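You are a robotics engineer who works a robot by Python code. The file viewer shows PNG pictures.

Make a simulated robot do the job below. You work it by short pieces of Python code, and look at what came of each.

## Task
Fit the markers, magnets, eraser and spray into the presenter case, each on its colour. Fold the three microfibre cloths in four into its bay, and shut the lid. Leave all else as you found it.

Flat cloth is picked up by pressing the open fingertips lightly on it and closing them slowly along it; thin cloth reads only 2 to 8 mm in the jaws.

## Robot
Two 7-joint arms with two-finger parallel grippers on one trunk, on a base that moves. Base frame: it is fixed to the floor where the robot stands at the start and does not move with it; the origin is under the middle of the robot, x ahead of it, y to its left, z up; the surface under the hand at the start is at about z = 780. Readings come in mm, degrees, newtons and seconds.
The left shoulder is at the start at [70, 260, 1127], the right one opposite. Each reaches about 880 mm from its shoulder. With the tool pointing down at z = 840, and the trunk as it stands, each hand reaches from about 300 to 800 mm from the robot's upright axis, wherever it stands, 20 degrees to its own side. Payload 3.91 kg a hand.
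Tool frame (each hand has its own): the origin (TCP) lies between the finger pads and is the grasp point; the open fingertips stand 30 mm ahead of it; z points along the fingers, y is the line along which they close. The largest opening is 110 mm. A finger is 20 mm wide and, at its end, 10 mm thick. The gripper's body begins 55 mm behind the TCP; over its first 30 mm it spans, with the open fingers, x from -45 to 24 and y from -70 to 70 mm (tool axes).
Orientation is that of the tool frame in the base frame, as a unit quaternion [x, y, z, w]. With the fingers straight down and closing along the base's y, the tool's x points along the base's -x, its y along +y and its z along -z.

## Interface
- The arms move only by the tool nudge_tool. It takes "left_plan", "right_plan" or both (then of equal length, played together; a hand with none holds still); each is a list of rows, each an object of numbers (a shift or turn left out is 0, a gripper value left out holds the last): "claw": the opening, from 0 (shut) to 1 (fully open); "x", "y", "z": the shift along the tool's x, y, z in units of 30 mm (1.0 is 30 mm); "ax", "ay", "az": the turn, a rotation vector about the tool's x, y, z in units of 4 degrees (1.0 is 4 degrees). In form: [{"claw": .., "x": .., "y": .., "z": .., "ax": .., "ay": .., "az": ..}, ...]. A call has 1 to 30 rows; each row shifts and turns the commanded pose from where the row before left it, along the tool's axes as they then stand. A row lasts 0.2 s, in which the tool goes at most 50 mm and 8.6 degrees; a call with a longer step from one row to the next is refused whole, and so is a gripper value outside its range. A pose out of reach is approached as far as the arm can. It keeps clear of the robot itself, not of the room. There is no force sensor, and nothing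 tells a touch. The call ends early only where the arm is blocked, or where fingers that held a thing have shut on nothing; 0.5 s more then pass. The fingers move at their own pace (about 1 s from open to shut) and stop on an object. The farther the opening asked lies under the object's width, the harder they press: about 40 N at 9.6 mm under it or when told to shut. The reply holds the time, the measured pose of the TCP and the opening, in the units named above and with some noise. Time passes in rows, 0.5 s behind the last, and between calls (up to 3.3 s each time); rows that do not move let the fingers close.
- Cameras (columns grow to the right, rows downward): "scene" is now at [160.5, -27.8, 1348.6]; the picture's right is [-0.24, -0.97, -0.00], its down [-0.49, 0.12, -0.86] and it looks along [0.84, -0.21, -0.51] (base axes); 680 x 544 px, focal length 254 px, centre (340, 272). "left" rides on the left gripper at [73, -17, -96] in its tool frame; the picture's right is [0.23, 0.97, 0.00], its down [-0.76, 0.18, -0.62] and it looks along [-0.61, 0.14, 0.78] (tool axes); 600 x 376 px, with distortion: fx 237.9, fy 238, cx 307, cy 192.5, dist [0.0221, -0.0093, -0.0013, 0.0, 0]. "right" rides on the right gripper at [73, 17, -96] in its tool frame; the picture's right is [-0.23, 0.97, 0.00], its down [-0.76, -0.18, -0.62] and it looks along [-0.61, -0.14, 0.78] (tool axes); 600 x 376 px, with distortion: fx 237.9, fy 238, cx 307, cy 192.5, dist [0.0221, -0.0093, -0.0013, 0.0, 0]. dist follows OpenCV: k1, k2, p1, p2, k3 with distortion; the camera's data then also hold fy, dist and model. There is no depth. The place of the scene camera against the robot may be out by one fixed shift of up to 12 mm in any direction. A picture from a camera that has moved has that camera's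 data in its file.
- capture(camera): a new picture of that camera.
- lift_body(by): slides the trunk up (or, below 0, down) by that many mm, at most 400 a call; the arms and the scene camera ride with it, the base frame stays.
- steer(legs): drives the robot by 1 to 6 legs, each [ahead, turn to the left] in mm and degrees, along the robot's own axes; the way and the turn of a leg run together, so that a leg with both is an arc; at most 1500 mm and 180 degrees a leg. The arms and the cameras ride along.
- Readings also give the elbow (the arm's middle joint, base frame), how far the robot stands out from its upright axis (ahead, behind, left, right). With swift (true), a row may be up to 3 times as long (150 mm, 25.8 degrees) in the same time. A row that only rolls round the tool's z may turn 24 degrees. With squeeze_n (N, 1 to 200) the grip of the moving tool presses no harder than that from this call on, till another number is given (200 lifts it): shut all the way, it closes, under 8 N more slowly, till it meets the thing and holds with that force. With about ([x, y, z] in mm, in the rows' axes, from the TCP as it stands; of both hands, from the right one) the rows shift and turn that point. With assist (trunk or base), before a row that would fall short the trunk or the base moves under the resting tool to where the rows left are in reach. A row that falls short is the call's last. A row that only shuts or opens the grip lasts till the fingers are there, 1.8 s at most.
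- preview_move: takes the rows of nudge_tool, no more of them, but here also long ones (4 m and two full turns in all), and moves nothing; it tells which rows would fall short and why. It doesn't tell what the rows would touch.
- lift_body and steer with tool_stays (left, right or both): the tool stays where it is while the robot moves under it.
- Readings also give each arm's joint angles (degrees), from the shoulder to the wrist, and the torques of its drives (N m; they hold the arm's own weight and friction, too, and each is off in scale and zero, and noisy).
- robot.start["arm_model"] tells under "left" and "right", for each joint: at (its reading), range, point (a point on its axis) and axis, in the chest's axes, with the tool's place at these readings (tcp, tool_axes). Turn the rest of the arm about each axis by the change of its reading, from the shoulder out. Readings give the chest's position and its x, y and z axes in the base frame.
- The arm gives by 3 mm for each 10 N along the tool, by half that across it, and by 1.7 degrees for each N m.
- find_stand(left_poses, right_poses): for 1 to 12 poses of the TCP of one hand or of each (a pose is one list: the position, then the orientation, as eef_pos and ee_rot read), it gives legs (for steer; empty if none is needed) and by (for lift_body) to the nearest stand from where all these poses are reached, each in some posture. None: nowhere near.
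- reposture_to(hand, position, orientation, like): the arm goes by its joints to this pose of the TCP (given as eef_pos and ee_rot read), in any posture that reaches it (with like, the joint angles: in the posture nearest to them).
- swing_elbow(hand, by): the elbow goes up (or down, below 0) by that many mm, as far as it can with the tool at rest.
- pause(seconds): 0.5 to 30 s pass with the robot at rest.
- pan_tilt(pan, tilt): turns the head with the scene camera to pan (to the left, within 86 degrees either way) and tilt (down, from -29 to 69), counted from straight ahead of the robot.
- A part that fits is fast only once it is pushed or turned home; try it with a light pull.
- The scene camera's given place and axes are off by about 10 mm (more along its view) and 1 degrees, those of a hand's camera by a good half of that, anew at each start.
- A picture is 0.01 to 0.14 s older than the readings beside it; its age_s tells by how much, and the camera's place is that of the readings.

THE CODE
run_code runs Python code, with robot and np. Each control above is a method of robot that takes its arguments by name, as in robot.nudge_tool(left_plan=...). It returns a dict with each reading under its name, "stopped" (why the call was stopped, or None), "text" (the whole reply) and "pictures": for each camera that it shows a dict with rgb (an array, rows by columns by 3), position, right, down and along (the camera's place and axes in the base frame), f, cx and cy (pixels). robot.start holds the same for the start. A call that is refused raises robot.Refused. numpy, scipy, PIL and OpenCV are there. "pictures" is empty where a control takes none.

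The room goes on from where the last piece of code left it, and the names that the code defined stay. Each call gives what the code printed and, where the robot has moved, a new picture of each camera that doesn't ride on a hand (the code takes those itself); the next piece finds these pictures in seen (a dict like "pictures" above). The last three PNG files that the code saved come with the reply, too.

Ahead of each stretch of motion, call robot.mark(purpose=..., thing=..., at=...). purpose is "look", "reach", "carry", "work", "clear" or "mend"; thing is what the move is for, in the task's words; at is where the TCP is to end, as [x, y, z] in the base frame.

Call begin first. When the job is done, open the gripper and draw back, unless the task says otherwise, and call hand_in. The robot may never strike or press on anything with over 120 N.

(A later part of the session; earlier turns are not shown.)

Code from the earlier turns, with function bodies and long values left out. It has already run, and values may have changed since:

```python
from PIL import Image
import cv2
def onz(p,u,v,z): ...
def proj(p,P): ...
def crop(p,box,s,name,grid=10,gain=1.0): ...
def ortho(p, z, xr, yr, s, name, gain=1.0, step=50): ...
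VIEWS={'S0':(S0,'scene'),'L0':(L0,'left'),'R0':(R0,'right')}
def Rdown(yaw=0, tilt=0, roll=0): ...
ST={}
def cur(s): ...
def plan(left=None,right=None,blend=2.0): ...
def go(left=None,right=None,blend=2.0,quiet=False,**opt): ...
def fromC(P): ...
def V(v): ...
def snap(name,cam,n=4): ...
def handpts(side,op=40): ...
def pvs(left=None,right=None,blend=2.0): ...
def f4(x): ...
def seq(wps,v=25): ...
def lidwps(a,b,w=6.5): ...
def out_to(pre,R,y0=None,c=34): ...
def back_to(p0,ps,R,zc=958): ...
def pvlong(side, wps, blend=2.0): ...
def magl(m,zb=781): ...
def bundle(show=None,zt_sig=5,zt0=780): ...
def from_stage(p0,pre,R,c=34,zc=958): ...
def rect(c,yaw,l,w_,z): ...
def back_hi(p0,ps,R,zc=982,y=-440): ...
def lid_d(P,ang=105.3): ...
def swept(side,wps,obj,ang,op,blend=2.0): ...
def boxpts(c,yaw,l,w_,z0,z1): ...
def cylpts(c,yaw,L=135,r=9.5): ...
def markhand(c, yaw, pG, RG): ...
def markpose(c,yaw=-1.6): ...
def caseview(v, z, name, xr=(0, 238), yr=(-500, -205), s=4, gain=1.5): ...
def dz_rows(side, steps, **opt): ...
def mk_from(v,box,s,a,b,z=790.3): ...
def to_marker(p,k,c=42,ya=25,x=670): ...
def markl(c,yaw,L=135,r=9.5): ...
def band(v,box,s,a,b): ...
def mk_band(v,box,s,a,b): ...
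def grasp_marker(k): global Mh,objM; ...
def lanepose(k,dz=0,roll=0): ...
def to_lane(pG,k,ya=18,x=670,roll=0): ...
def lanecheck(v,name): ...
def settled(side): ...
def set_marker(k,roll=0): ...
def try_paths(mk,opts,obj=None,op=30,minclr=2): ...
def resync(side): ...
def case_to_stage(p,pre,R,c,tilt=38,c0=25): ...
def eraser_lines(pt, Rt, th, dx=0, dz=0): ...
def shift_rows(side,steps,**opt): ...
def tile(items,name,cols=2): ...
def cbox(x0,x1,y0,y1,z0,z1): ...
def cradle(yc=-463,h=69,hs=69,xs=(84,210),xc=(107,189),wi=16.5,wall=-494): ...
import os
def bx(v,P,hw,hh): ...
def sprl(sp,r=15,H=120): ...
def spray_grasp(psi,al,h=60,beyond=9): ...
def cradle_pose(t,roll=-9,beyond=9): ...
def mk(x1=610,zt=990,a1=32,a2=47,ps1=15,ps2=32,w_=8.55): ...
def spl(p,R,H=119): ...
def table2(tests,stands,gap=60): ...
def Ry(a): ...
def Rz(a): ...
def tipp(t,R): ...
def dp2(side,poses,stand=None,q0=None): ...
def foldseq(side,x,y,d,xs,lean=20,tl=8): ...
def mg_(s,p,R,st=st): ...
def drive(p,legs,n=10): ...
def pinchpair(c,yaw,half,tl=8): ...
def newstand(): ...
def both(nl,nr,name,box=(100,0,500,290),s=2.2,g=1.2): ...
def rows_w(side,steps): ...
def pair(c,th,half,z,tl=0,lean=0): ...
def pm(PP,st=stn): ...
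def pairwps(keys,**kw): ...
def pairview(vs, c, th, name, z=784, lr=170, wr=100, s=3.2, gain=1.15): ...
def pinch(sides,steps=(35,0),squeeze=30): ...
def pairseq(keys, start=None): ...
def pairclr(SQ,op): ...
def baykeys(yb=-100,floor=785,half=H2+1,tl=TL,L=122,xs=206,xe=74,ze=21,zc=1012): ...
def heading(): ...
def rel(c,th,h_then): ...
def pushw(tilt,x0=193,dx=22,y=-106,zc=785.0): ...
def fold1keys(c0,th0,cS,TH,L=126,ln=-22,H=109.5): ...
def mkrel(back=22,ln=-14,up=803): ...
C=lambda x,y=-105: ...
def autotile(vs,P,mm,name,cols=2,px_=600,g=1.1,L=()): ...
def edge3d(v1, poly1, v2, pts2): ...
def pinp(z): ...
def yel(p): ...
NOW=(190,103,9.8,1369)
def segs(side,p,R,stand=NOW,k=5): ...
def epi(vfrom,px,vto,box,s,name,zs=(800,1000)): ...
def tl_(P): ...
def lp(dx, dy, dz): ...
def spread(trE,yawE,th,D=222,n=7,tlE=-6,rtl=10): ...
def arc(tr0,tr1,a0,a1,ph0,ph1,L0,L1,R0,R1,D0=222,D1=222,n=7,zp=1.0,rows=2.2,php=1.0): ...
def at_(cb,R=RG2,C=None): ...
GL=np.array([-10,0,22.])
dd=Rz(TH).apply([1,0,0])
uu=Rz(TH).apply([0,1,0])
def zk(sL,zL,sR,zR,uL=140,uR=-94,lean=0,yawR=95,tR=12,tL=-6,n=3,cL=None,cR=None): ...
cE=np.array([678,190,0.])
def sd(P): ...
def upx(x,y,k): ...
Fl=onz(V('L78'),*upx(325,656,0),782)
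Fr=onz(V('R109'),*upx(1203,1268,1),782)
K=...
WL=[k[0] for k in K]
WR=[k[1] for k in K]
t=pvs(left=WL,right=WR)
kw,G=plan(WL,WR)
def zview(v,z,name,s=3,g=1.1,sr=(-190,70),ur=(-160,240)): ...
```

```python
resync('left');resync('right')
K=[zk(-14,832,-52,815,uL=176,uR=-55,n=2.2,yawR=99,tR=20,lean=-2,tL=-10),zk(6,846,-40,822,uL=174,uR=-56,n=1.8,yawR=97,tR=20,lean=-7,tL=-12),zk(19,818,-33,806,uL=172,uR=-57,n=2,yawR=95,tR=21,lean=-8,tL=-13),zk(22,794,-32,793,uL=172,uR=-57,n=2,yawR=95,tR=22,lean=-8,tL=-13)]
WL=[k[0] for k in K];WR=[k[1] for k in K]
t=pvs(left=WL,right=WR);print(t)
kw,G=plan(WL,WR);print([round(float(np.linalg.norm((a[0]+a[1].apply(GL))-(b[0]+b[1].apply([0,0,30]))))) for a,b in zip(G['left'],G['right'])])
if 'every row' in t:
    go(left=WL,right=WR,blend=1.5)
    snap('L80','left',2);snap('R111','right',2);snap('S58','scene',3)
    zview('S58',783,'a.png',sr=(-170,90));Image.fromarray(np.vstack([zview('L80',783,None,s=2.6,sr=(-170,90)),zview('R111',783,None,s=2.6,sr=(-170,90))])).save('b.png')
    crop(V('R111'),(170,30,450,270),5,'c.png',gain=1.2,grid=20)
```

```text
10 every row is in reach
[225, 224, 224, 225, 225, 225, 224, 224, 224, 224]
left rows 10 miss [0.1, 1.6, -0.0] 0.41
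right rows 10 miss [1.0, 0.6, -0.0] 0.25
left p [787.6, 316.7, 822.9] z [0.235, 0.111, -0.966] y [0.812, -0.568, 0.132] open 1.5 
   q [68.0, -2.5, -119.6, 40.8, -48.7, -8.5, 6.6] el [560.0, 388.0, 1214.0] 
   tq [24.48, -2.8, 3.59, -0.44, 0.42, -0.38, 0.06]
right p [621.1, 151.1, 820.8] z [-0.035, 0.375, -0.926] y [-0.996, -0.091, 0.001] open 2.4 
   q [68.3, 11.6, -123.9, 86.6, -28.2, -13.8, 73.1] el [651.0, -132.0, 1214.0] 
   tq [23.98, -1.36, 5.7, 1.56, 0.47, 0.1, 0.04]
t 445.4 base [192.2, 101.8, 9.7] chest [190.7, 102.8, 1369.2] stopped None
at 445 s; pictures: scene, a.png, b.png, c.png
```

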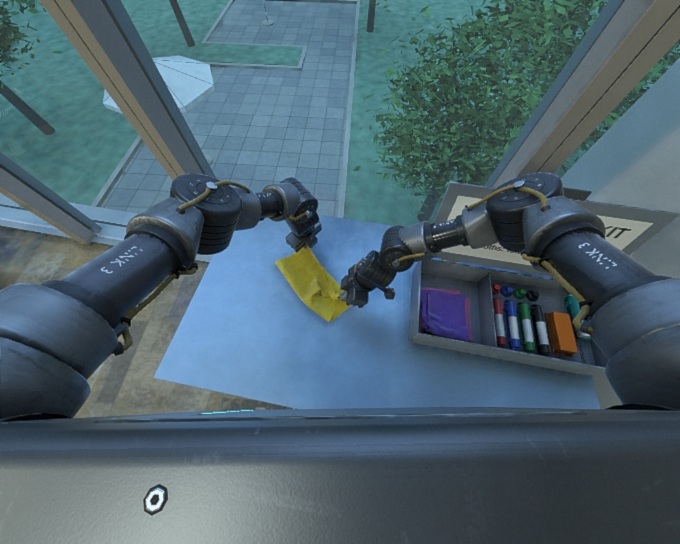

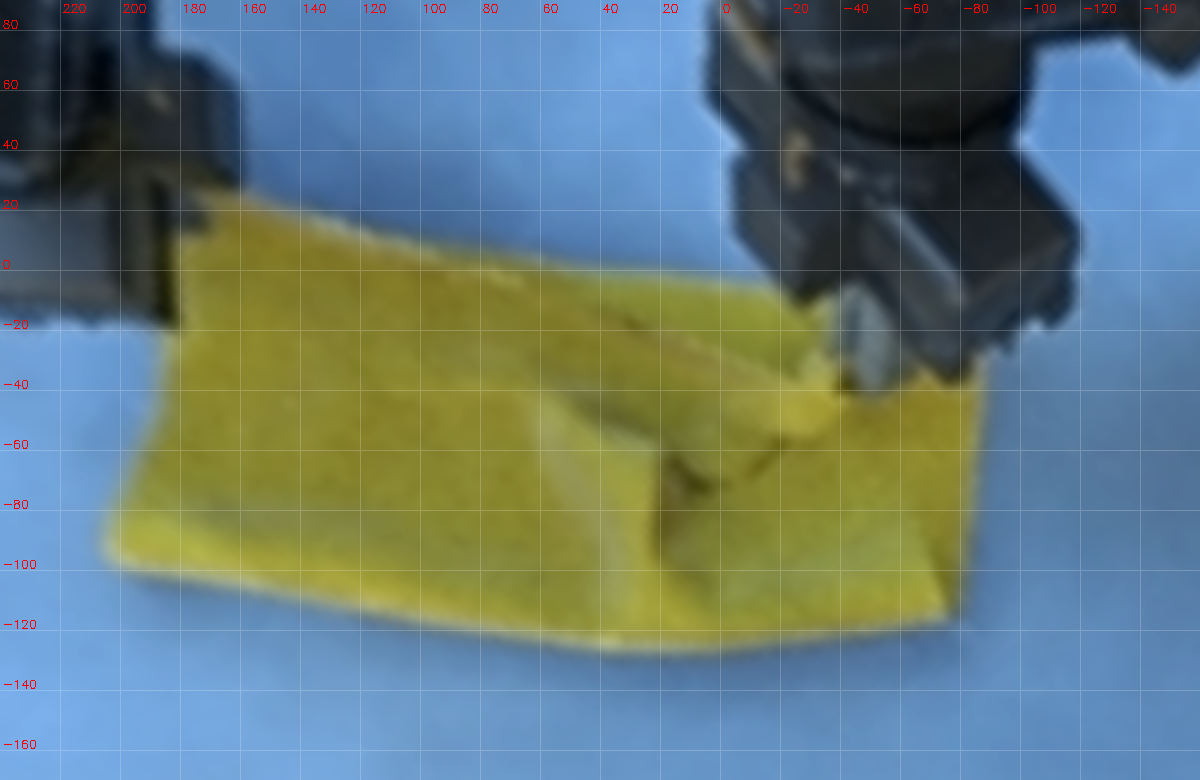

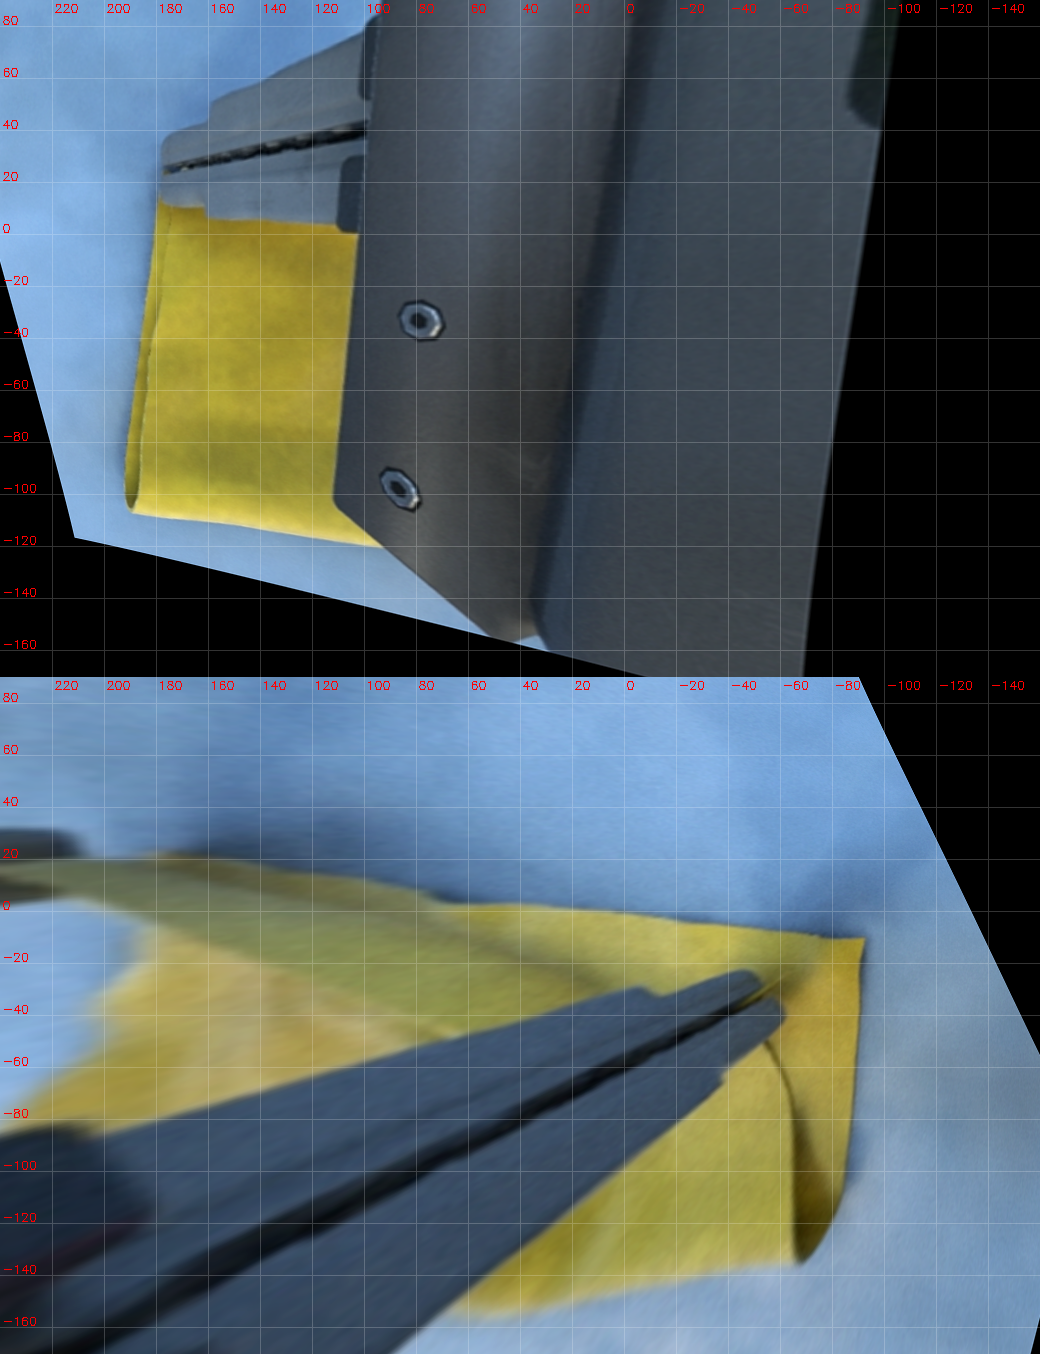

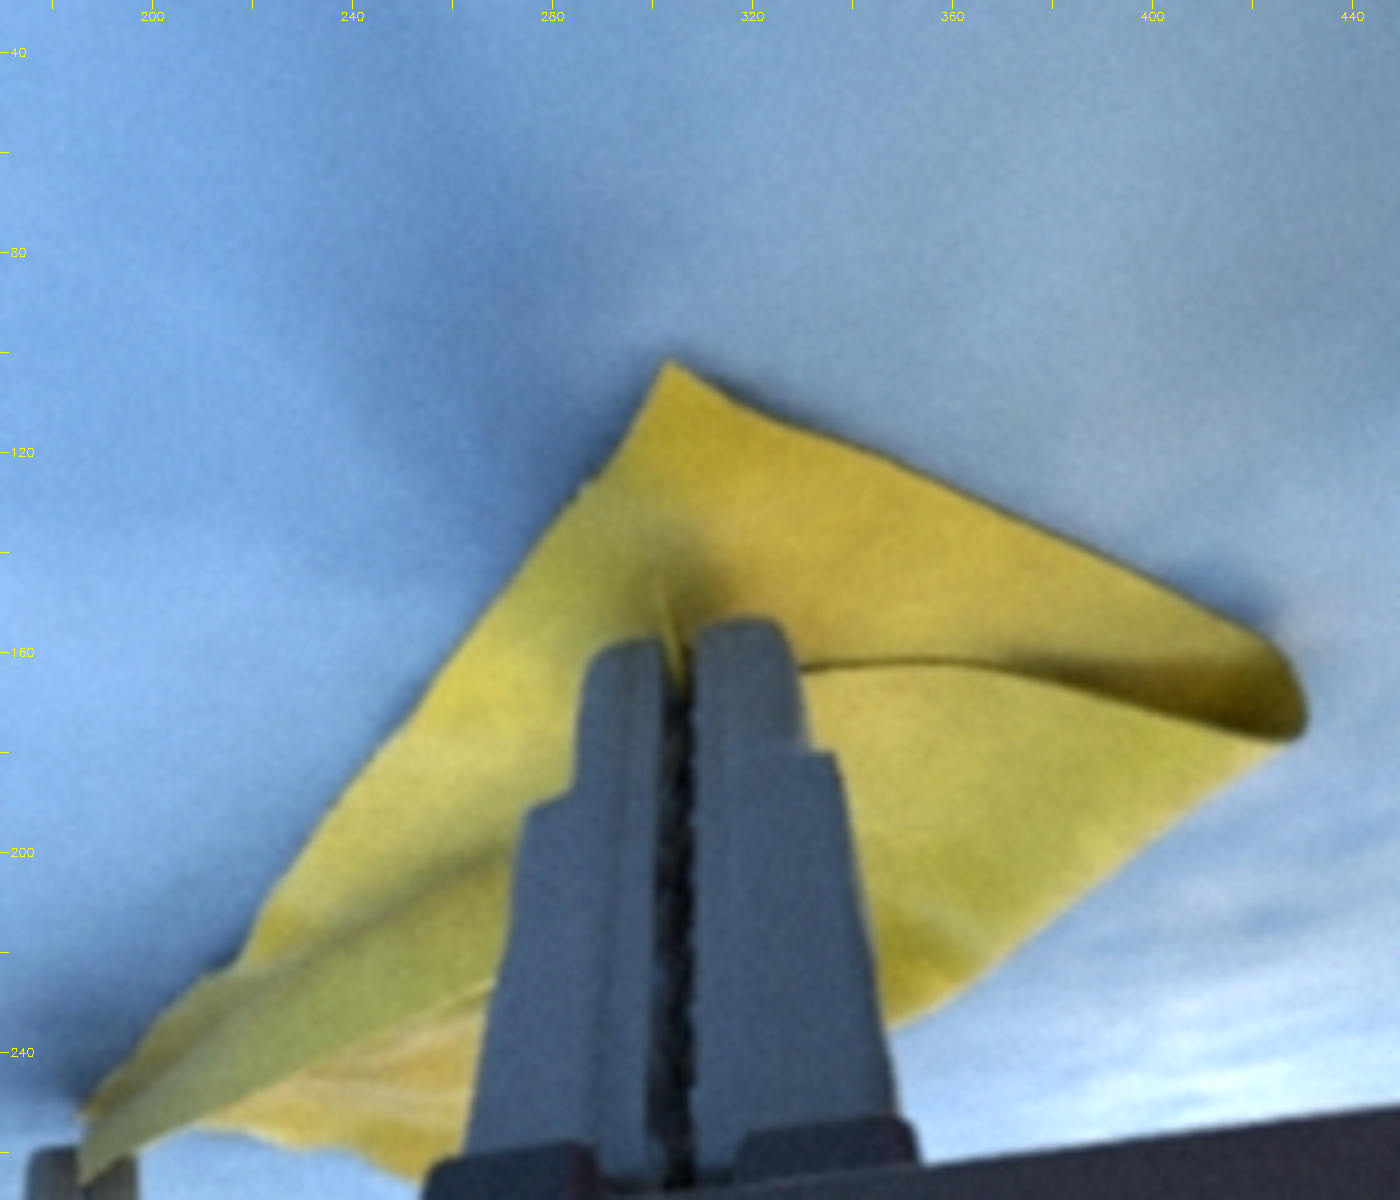

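```python
resync('right');p,R=cur('right')
robot.mark(purpose='clear',thing='yellow microfibre cloth',at=(p+[0,0,30]).round().tolist())
go(right=[dict(p=p,R=R,c=62,n=4),dict(p=p+[0,0,30],R=R,v=14)],quiet=True,blend=1.0)
snap('R112','right',2);snap('S59','scene',3)
zview('S59',783,'a.png',sr=(-170,90));zview('R112',783,'b.png',s=3,sr=(-170,90))
crop(V('R112'),(170,30,450,270),5,'c.png',gain=1.2,grid=20)
```

```text
right rows 8 miss [0.9, 1.0, -0.0] 0.09
at 448 s; pictures: scene, a.png, b.png, c.png
```

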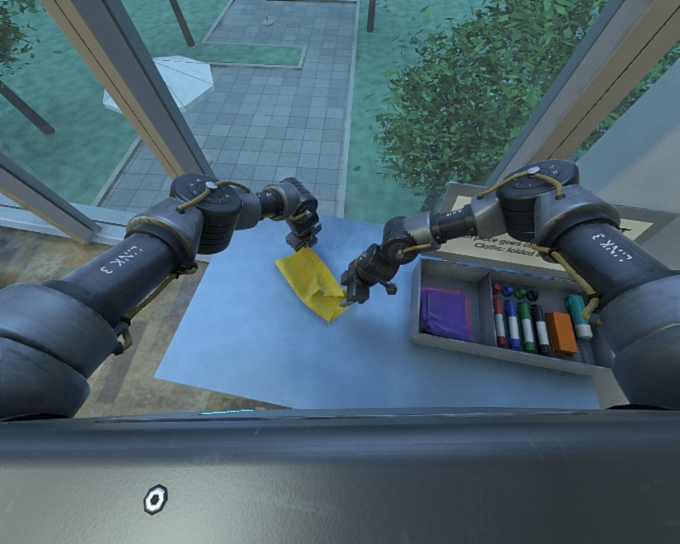

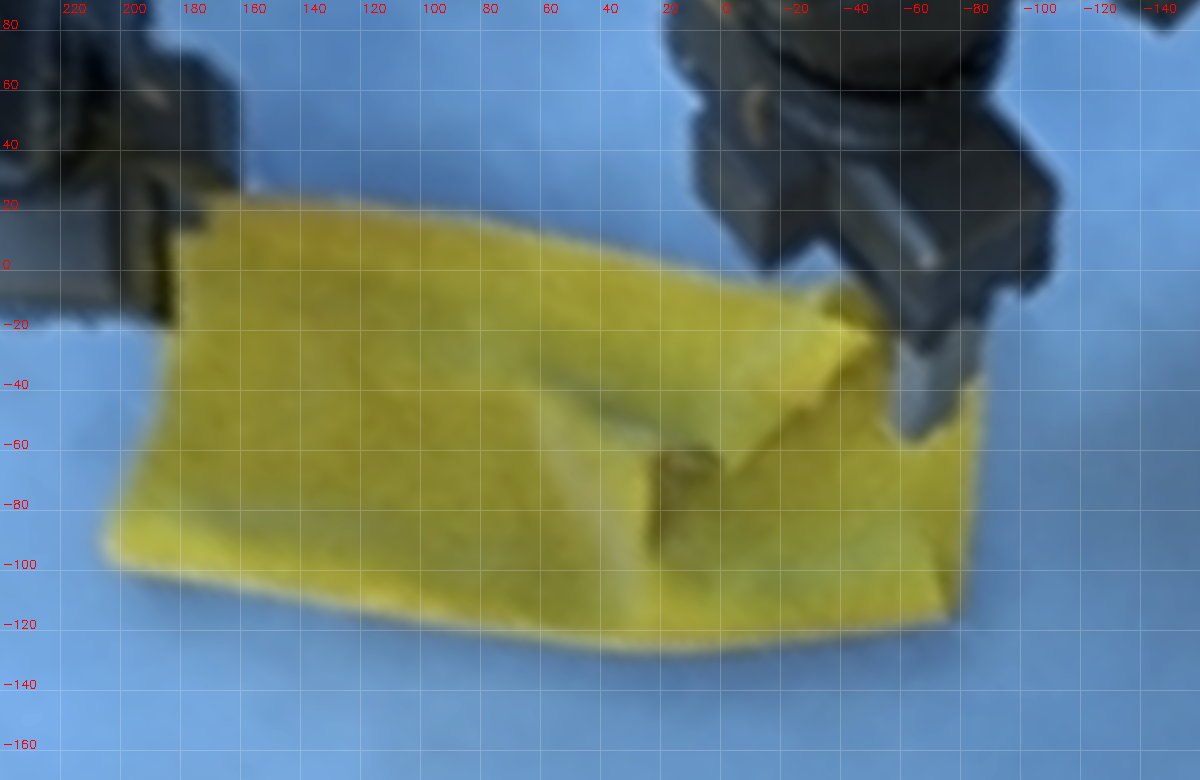

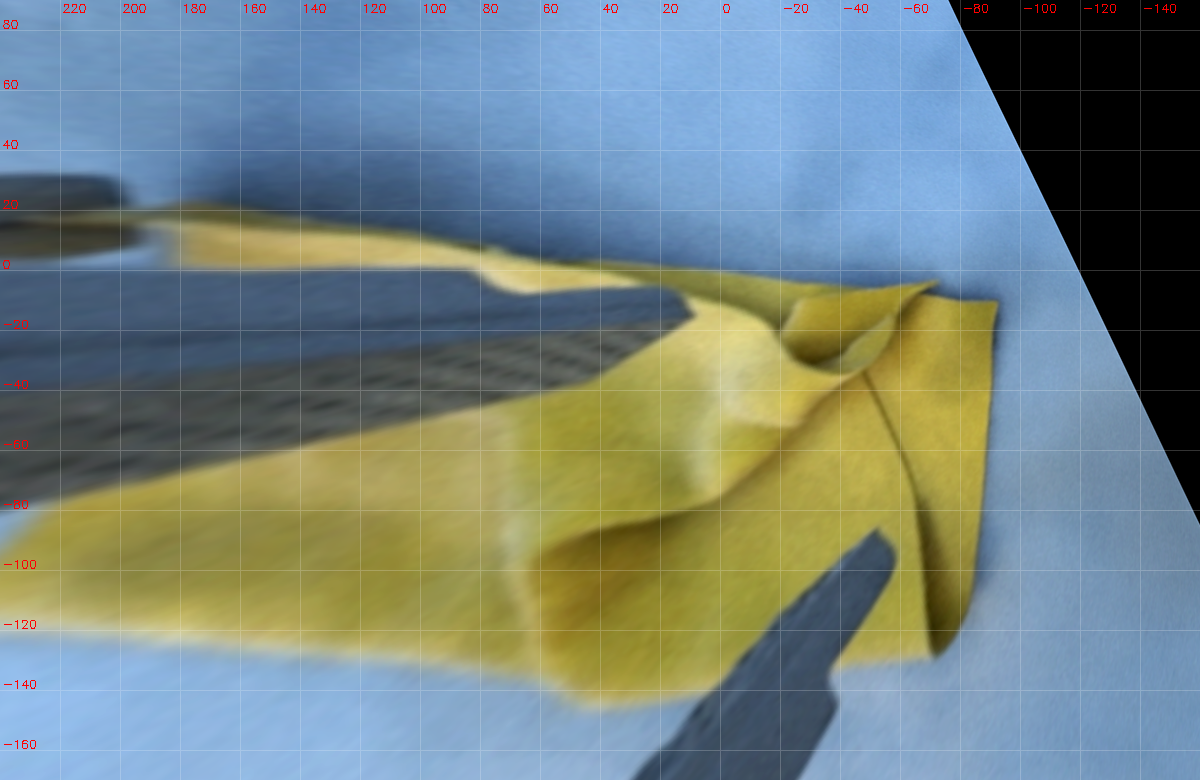

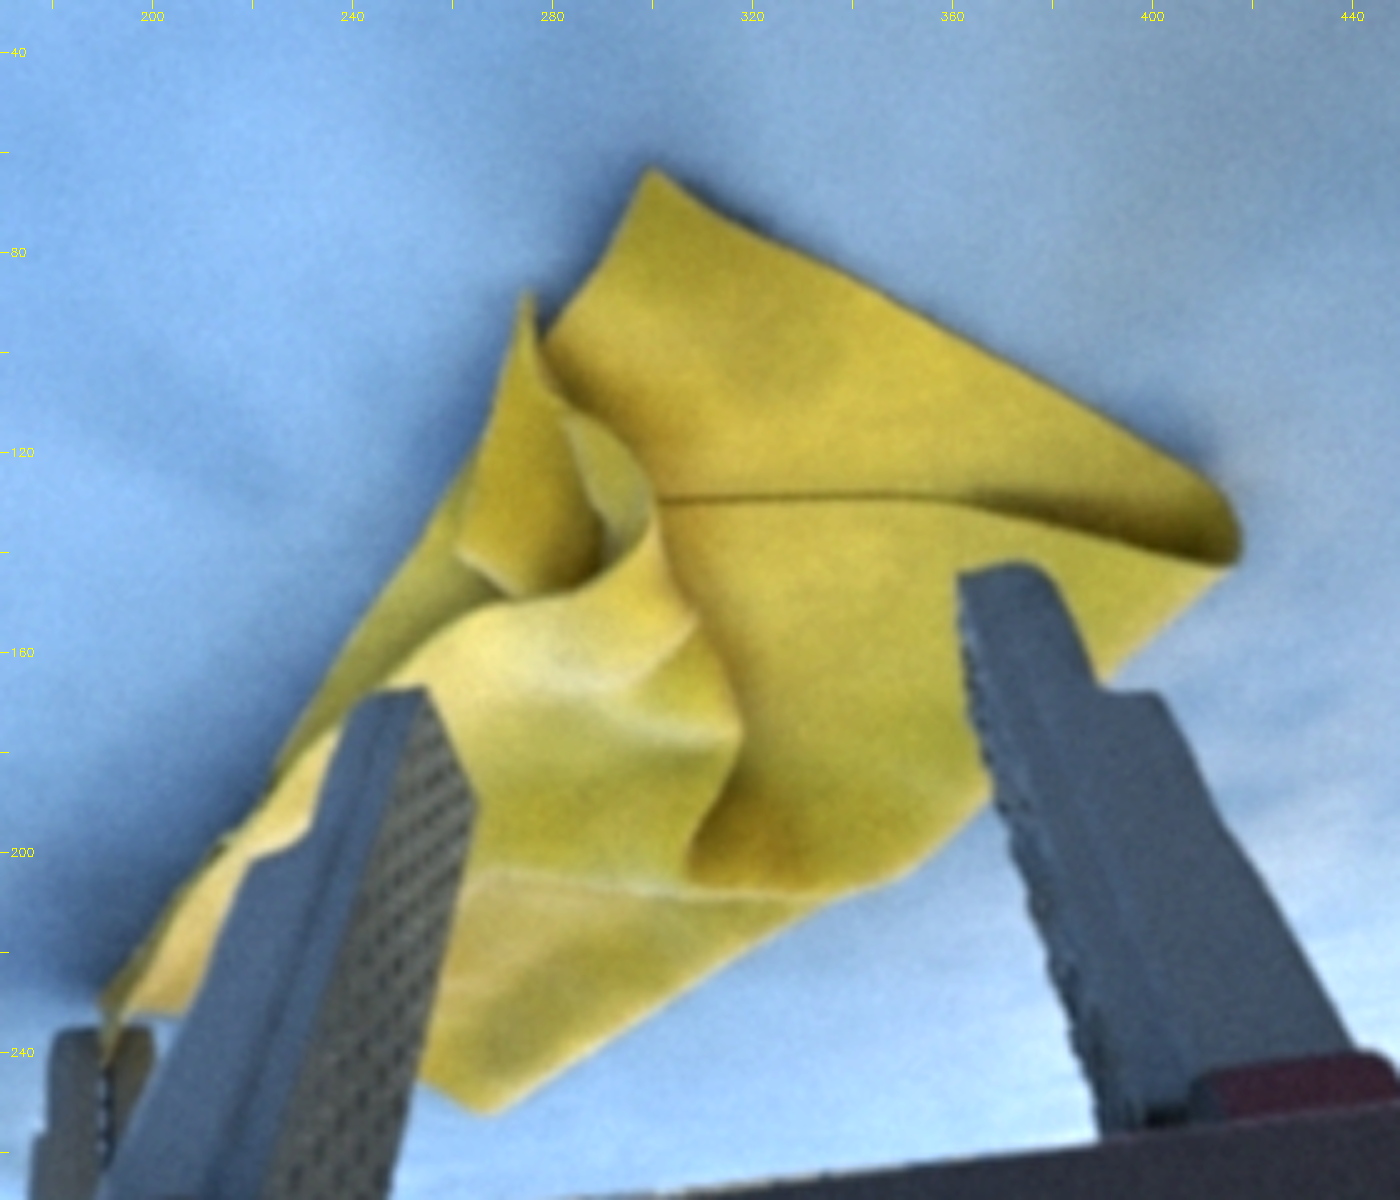

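```python
resync('left');resync('right')
def W3(s,u,z): return cE+s*dd+u*uu+[0,0,z]
RS=Rdown(76,22)
def rc(s,u,z,R=None,tilt=22):
    R=RS if R is None else R;ex=R.apply([1,0,0]);return tipp(W3(s,u,z)-10*ex,R)   # lowest fingertip edge at (s,u,z)
pl,Rl=cur('left')
wl=[dict(p=pl+[0,0,-9.3],R=Rl,v=5)]
wr=[dict(p=rc(-68,-38,808),R=RS,c=14,v=16,w=6),dict(p=rc(-68,-38,781.9),R=RS,v=9)]
t=pvs(left=wl,right=wr);print(t)
if 'every row' in t:
    robot.mark(purpose='work',thing='yellow microfibre cloth',at=rc(-66,-68,782).round().tolist())
    go(left=wl,right=wr,quiet=True)
    snap('R113','right',1)
    ST['right_eef_pos']=wr[-1]['p'].tolist();ST['right_ee_rot']=RS.as_quat().tolist()
    go(right=[dict(p=rc(-66,-68,781.9),R=RS,v=7),dict(p=rc(-66,-70,812),R=RS,v=12)],quiet=True,blend=1.0)
    snap('R114','right',2);snap('S60','scene',3)
    zview('S60',783,'a.png',sr=(-170,90));zview('R114',783,'b.png',s=3,sr=(-170,90))
    tile([('R113',(150,30,450,270),3,1.2),('R114',(150,30,450,270),3,1.2)],'c.png');os.remove('_t.png')
```

```text
9 every row is in reach
left rows 9 miss [-0.1, 1.8, 1.2] 0.11
right rows 9 miss [0.1, 0.4, 0.3] 0.44
right rows 8 miss [0.5, 0.1, -0.5] 0.34
at 453 s; pictures: scene, a.png, b.png, c.png
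```

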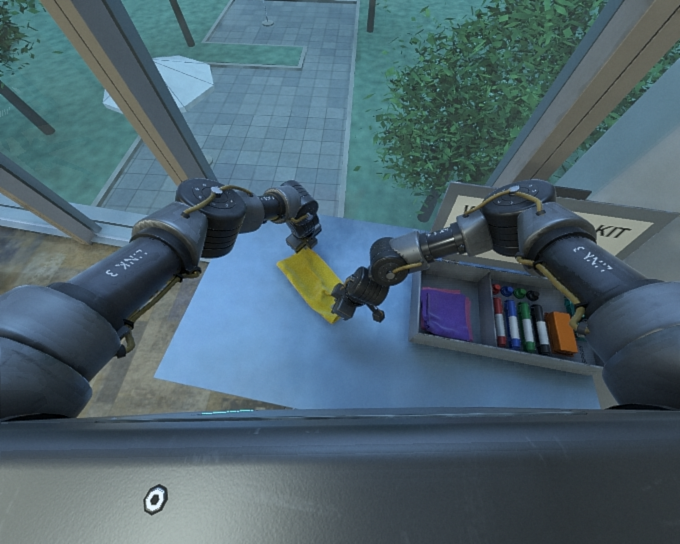

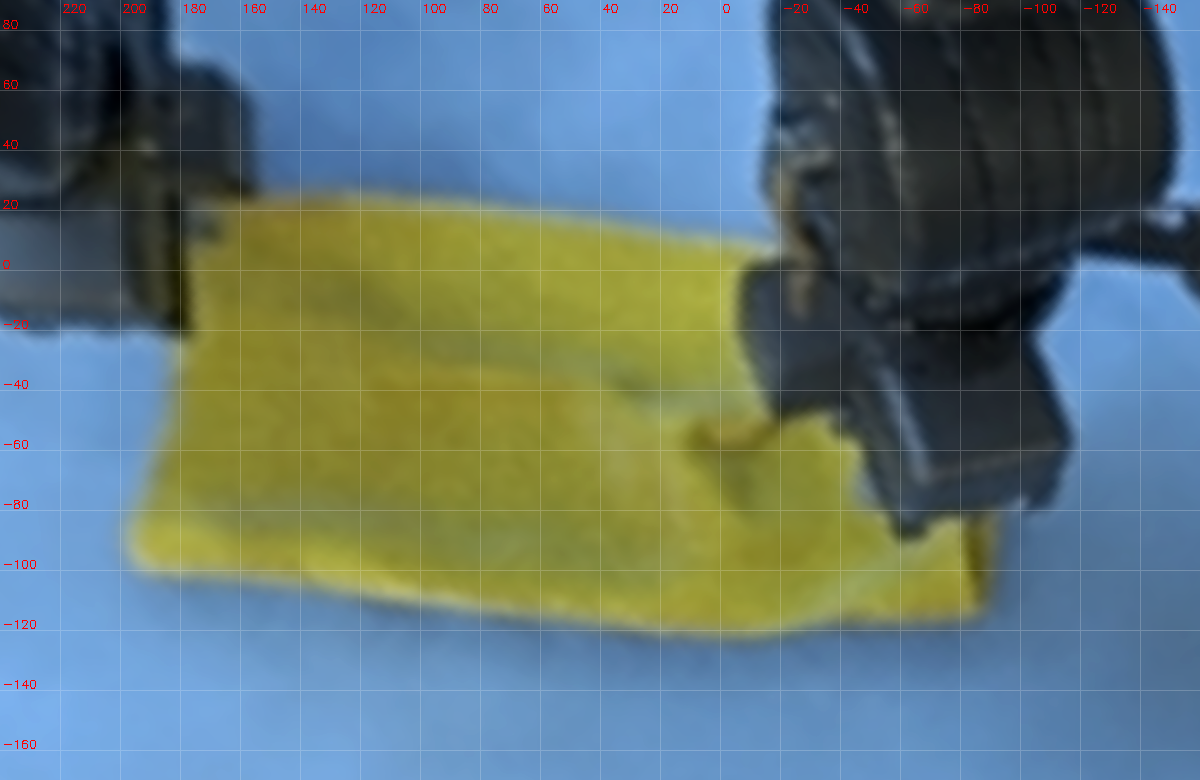

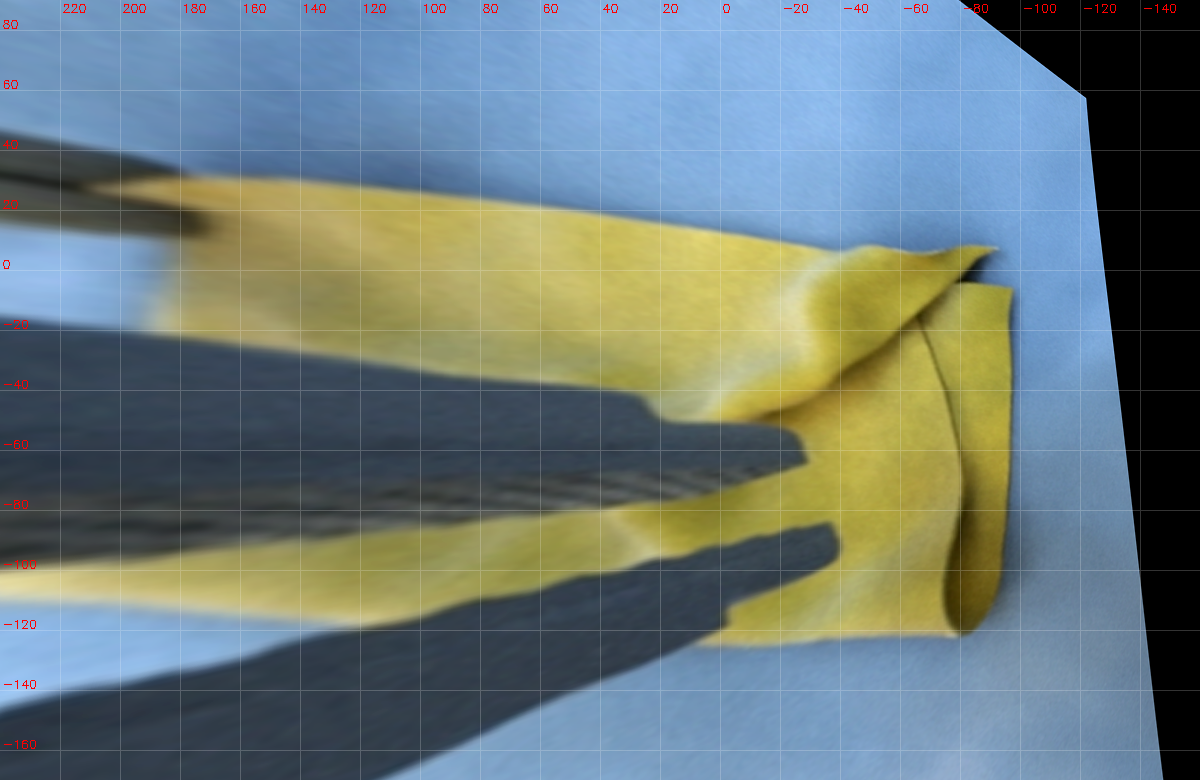

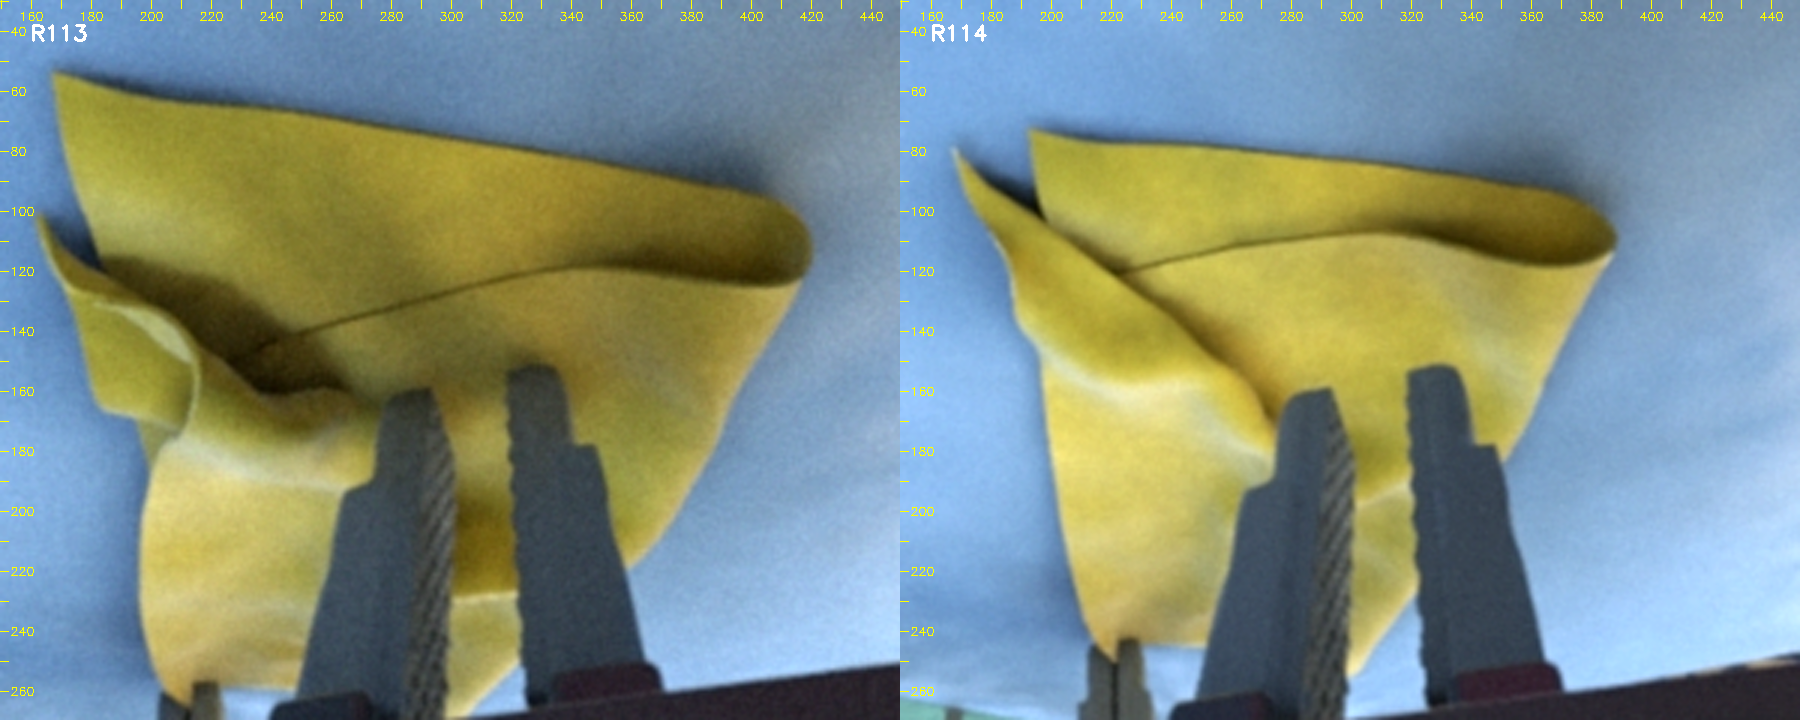

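```python
from scipy.spatial import cKDTree
def handgap(G):
    out=[]
    for (pa,Ra,ca),(pb,Rb,cb_) in zip(G['left'],G['right']):
        def pts(s,c):
            H=handpts(s,c)
            ex=np.array([(x,y,z,0) for z in(-55,-70,-85) for x in(-45,24) for y in np.linspace(-70,70,15)]+[(x,y,z,0) for z in(-55,-70,-85) for x in np.linspace(-45,24,8) for y in(-70,70)],float);return np.r_[H,ex]
        A=pts('left',ca);B=pts('right',cb_);Aw=Ra.apply(A[:,:3])+pa;Bw=Rb.apply(B[:,:3])+pb
        out.append((np.linalg.norm(Aw[:,None]-Bw[None],axis=2)-A[:,3][:,None]-B[:,3][None]).min())
    return np.round(out).astype(int).tolist()
resync('left');resync('right')
qR=np.array(ST['right_joint angles']);qL=np.array(ST['left_joint angles'])
th2=49.;c2=W3(-52,45.5,0)[:2];print(c2)
pl,Rl=cur('left');ST['left_eef_pos']=wl[-1]['p'].tolist();ST['left_ee_rot']=wl[-1]['R'].as_quat().tolist();print(pl,wl[-1]['p'])
PH=pair(c2,th2,60,868,tl=13);PM=pair(c2,th2-40,100,862,tl=10)
WL=[dict(p=wl[-1]['p']+[0,0,6],R=Rl,c=20,n=3),dict(p=pl+[0,0,36],R=Rl,c=24,n=2),dict(p=PM['left'][0],R=PM['left'][1],c=50,n=5.6,w=8.5),dict(p=PH['left'][0],R=PH['left'][1],c=66,n=5.4,w=8.5)]
pr,Rr_=cur('right')
WR=[dict(p=pr,R=Rr_,n=3),dict(p=pr+[0,0,22],R=Rr_,c=24,n=2),dict(p=PM['right'][0],R=PM['right'][1],c=50,n=5.6,w=8.5),dict(p=PH['right'][0],R=PH['right'][1],c=66,n=5.4,w=8.5)]
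print(pvs(left=WL,right=WR));kw,G=plan(WL,WR);print(handgap(G))
PP=pair(c2,th2,41,781,tl=11)
for s,W,q in(('left',WL,qL),('right',WR,qR)):
    m,Q,E=dp2(s,seq([cur(s)]+[(w['p'],w['R']) for w in W]+[PP[s]]),NOW,q);print('  ',s,round(m),Q[-1].round() if m>=0 else Q)
```

```text
[661.50182155 257.09739271]
[787.58997926 315.8381948  814.68505556] [787.77886343 315.45998171 813.83037373]
19 every row is in reach
[123, 124, 124, 125, 125, 122, 112, 104, 102, 106, 115, 122, 115, 99, 85, 73, 68, 69, 71]
   left 22 [  66.   17. -117.   85.  -43.  -23.  103.]
   right 9 [ 45. -14. -29.  25. -52. -62. -50.]
at 453 s; pictures: scene
```

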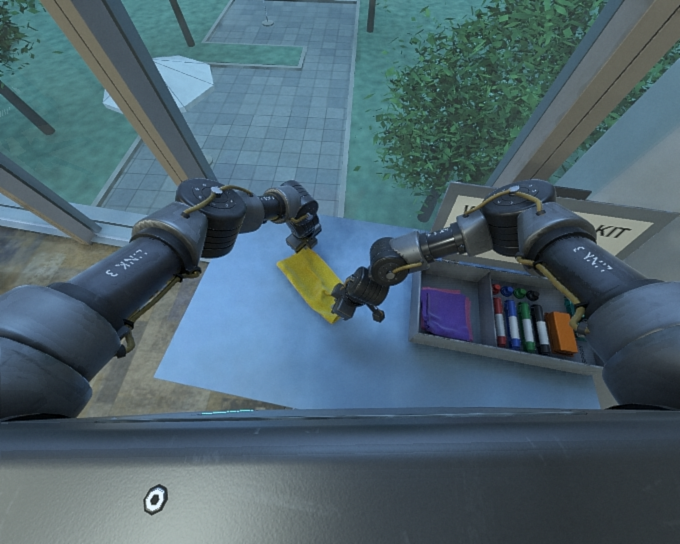

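```python
t=pvs(left=WL+[dict(p=PP['left'][0],R=PP['left'][1],n=4)],right=WR+[dict(p=PP['right'][0],R=PP['right'][1],n=4)]);print(t)
if 'every row' in t:
    robot.mark(purpose='reach',thing='yellow microfibre cloth',at=PP['left'][0].round().tolist())
    go(left=WL,right=WR)
    snap('L81','left',2);snap('R115','right',2);snap('S61','scene',3)
    Image.fromarray(np.vstack([zview('L81',784,None,s=3,sr=(-160,70)),zview('R115',784,None,s=3,sr=(-160,70))])).save('b.png')
    Image.fromarray(cv2.resize(np.vstack([V('L81')['rgb'][:260],V('R115')['rgb'][:260]]),None,fx=2.6,fy=2.6,interpolation=cv2.INTER_CUBIC)).save('c.png')
```

```text
23 every row is in reach
left rows 19 miss [-0.4, 1.3, -0.8] 0.3
right rows 19 miss [0.8, 0.6, 0.4] 0.3
left p [610.7, 302.2, 896.4] z [0.171, -0.15, -0.974] y [0.653, 0.757, -0.002] open 66.0 
   q [61.4, 26.7, -92.5, 102.5, -65.6, -32.5, 105.8] el [493.0, 565.0, 1199.0] 
   tq [19.63, -0.54, 6.47, 3.63, 0.47, -0.03, 0.09]
right p [712.7, 213.9, 897.6] z [-0.169, 0.145, -0.975] y [-0.653, -0.758, -0.0] open 66.0 
   q [80.0, -8.5, -126.9, 56.1, -47.5, 20.8, 33.7] el [647.0, 0.0, 1286.0] 
   tq [27.56, -3.46, 4.1, -1.89, 0.13, 0.29, -0.02]
t 457.0 base [192.2, 101.8, 9.7] chest [190.8, 102.8, 1368.3] stopped None
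at 457 s; pictures: scene, b.png, c.png
```

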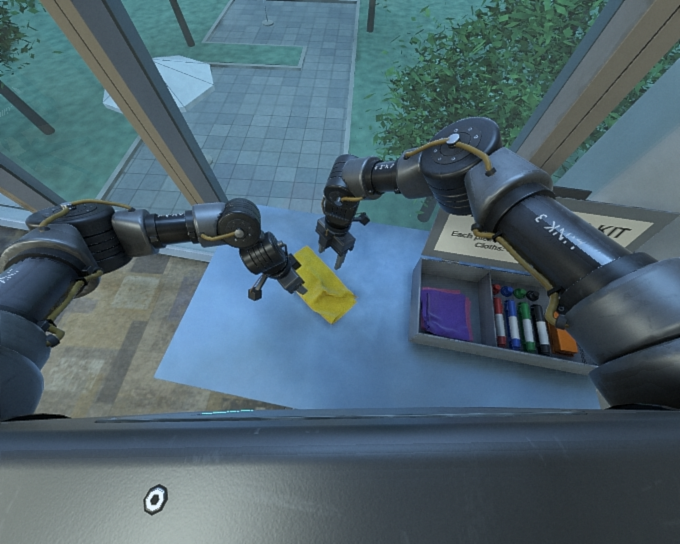

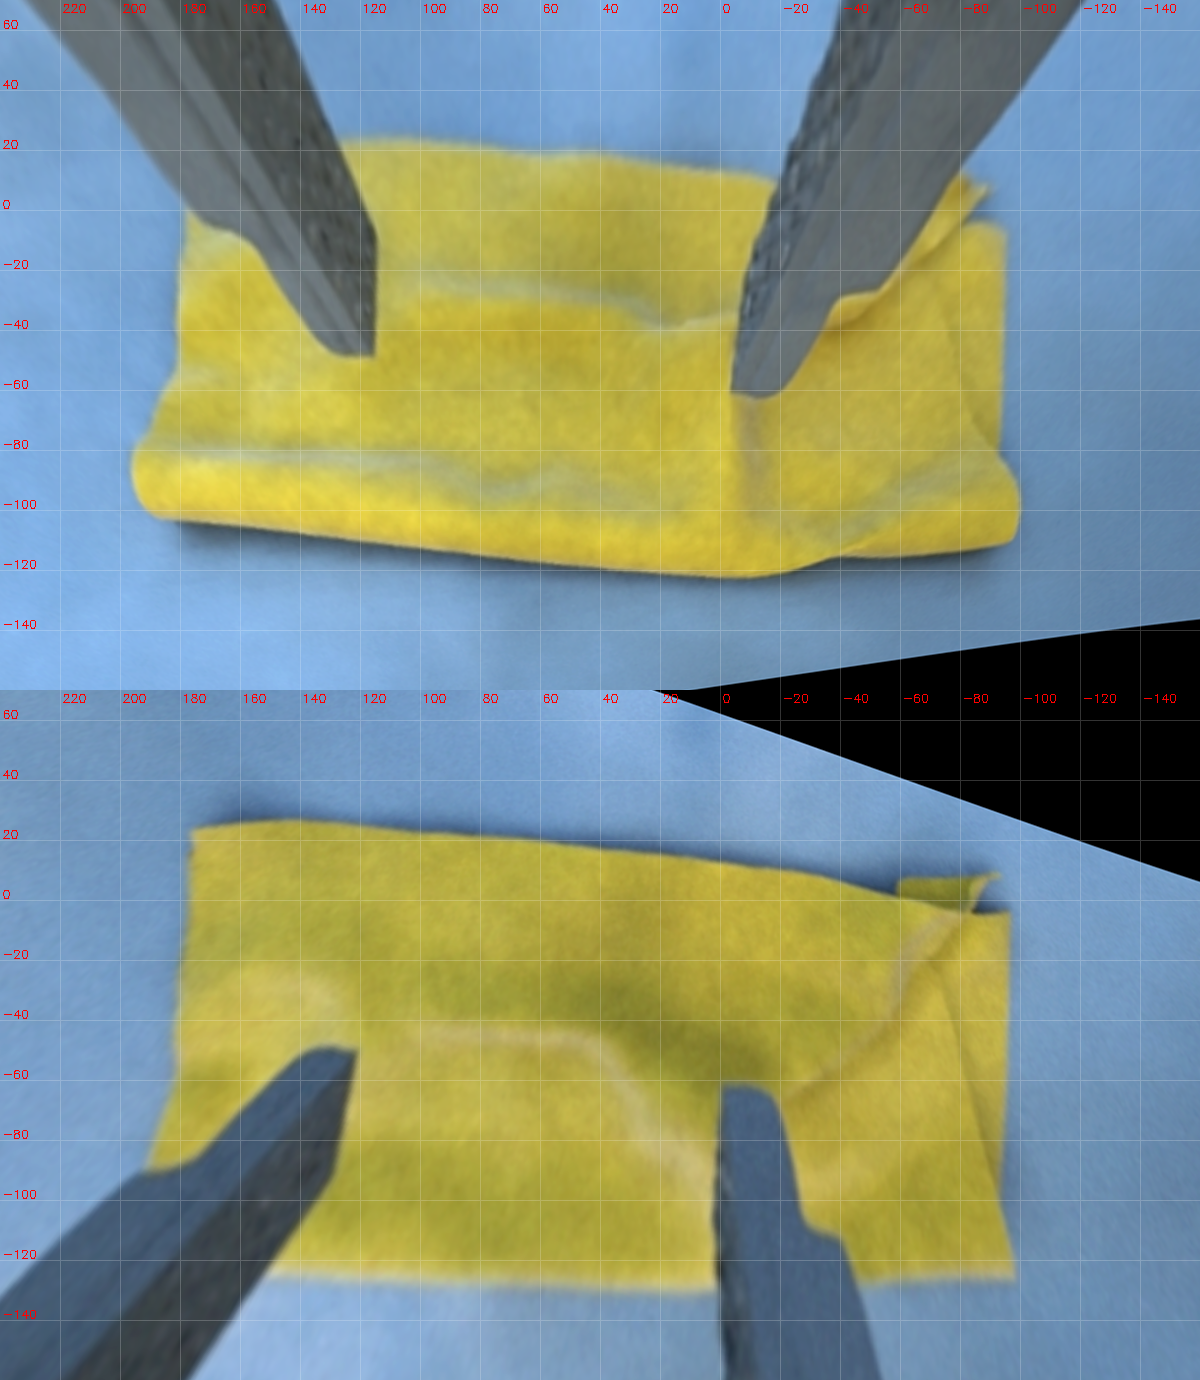

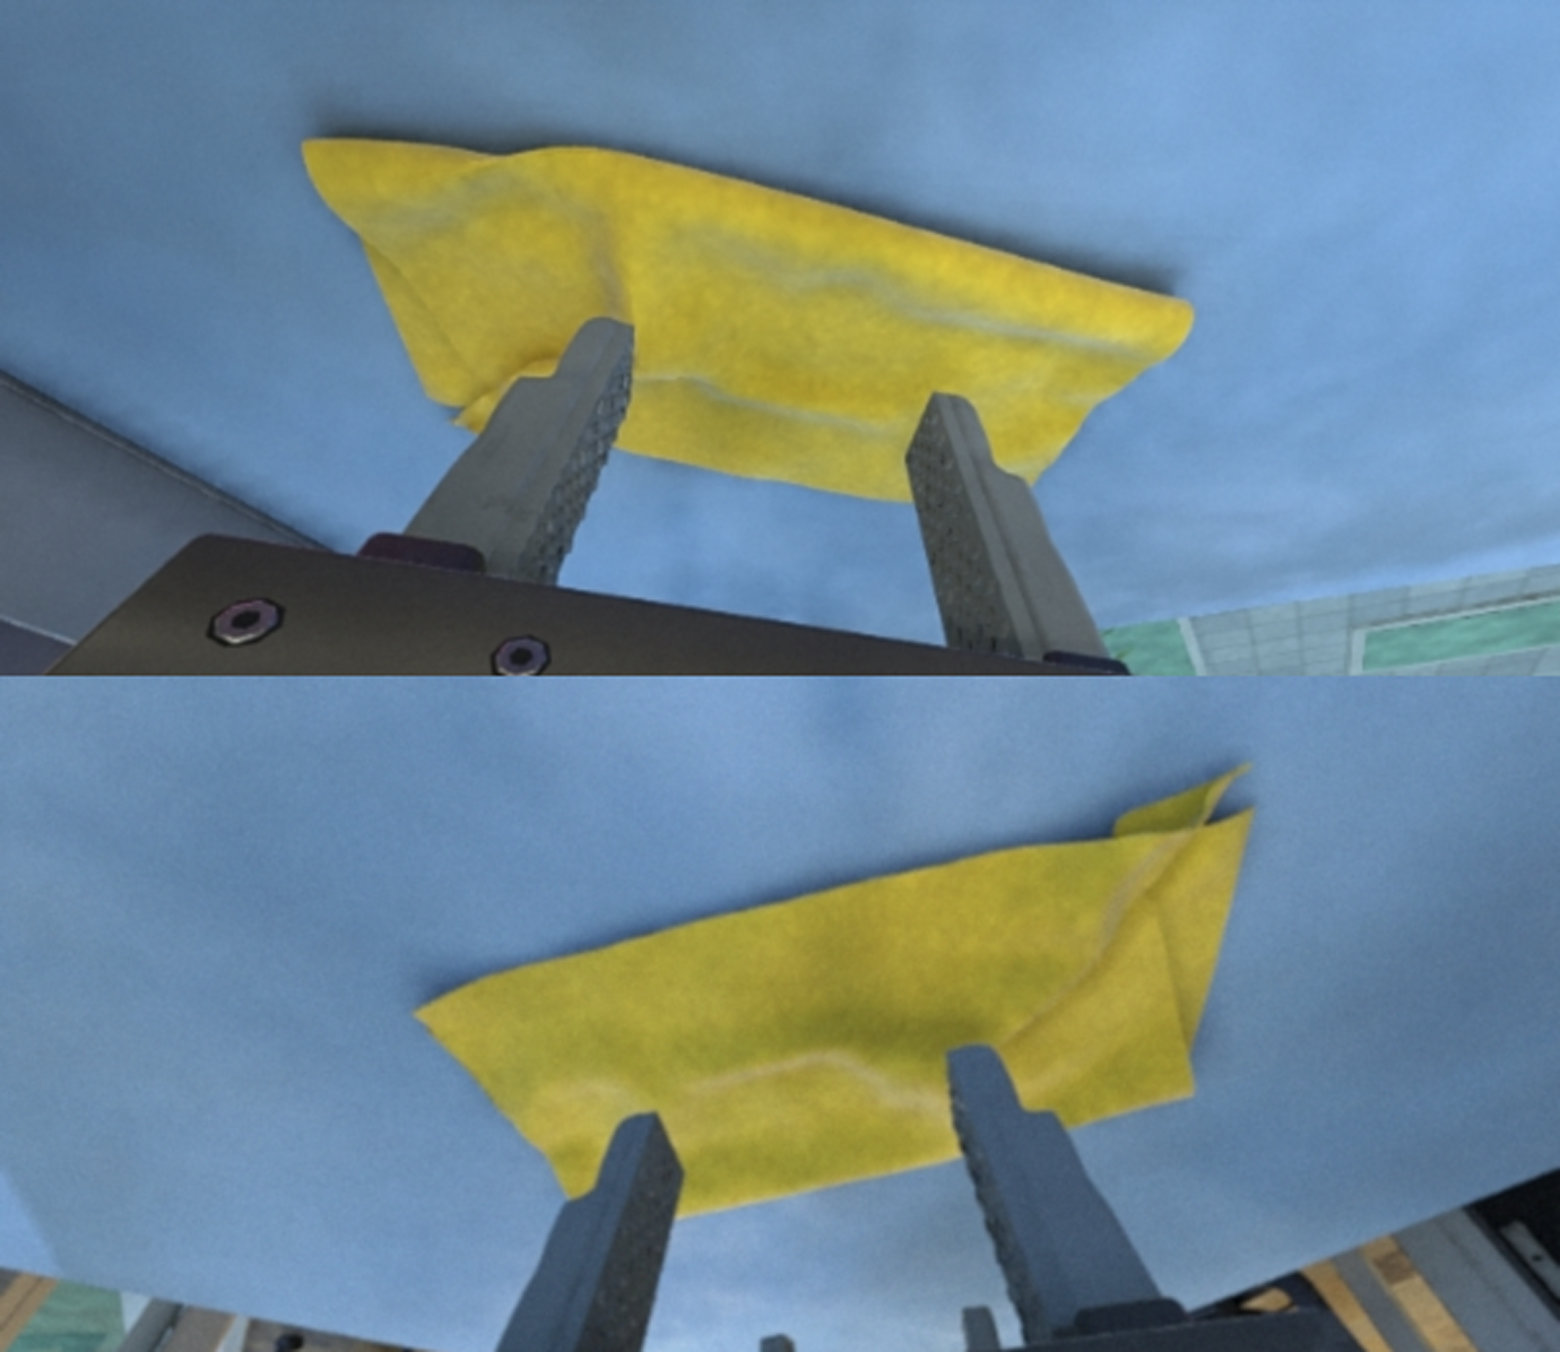

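```python
def pur(p):
    a=p['rgb'].astype(int);return (a[...,2]>a[...,1]+45)&(a[...,0]>a[...,1]+12)
ks=list(VIEWS);print([(k,int(pur(VIEWS[k][0]).sum())) for k in ks[ks.index('L33'):ks.index('L43')]])
```

```text
[('L33', 16621), ('R72', 26828), ('L34', 16597), ('R73', 19862), ('L35', 1379), ('R74', 0), ('L36', 1055), ('R75', 0), ('S25', 0), ('L37', 3249), ('R76', 0), ('S26', 0), ('L38', 51), ('R77', 190), ('S27', 9), ('S28', 117), ('L39', 2647), ('R78', 356), ('L40', 0), ('R79', 2618), ('S29', 68), ('L41', 0), ('L42', 0)]
at 457 s; pictures: none, as the robot has not moved
```

```python
Pb=fromC([115,-105,25]);print(Pb)
autotile(['L39','R78','R79','S61','S28','R80'],np.array(Pb),170,'a.png',cols=3,px_=620,g=1.5)
```

```text
[ 633.02339116 -157.97005053  805.        ]
at 457 s; pictures: a.png
```

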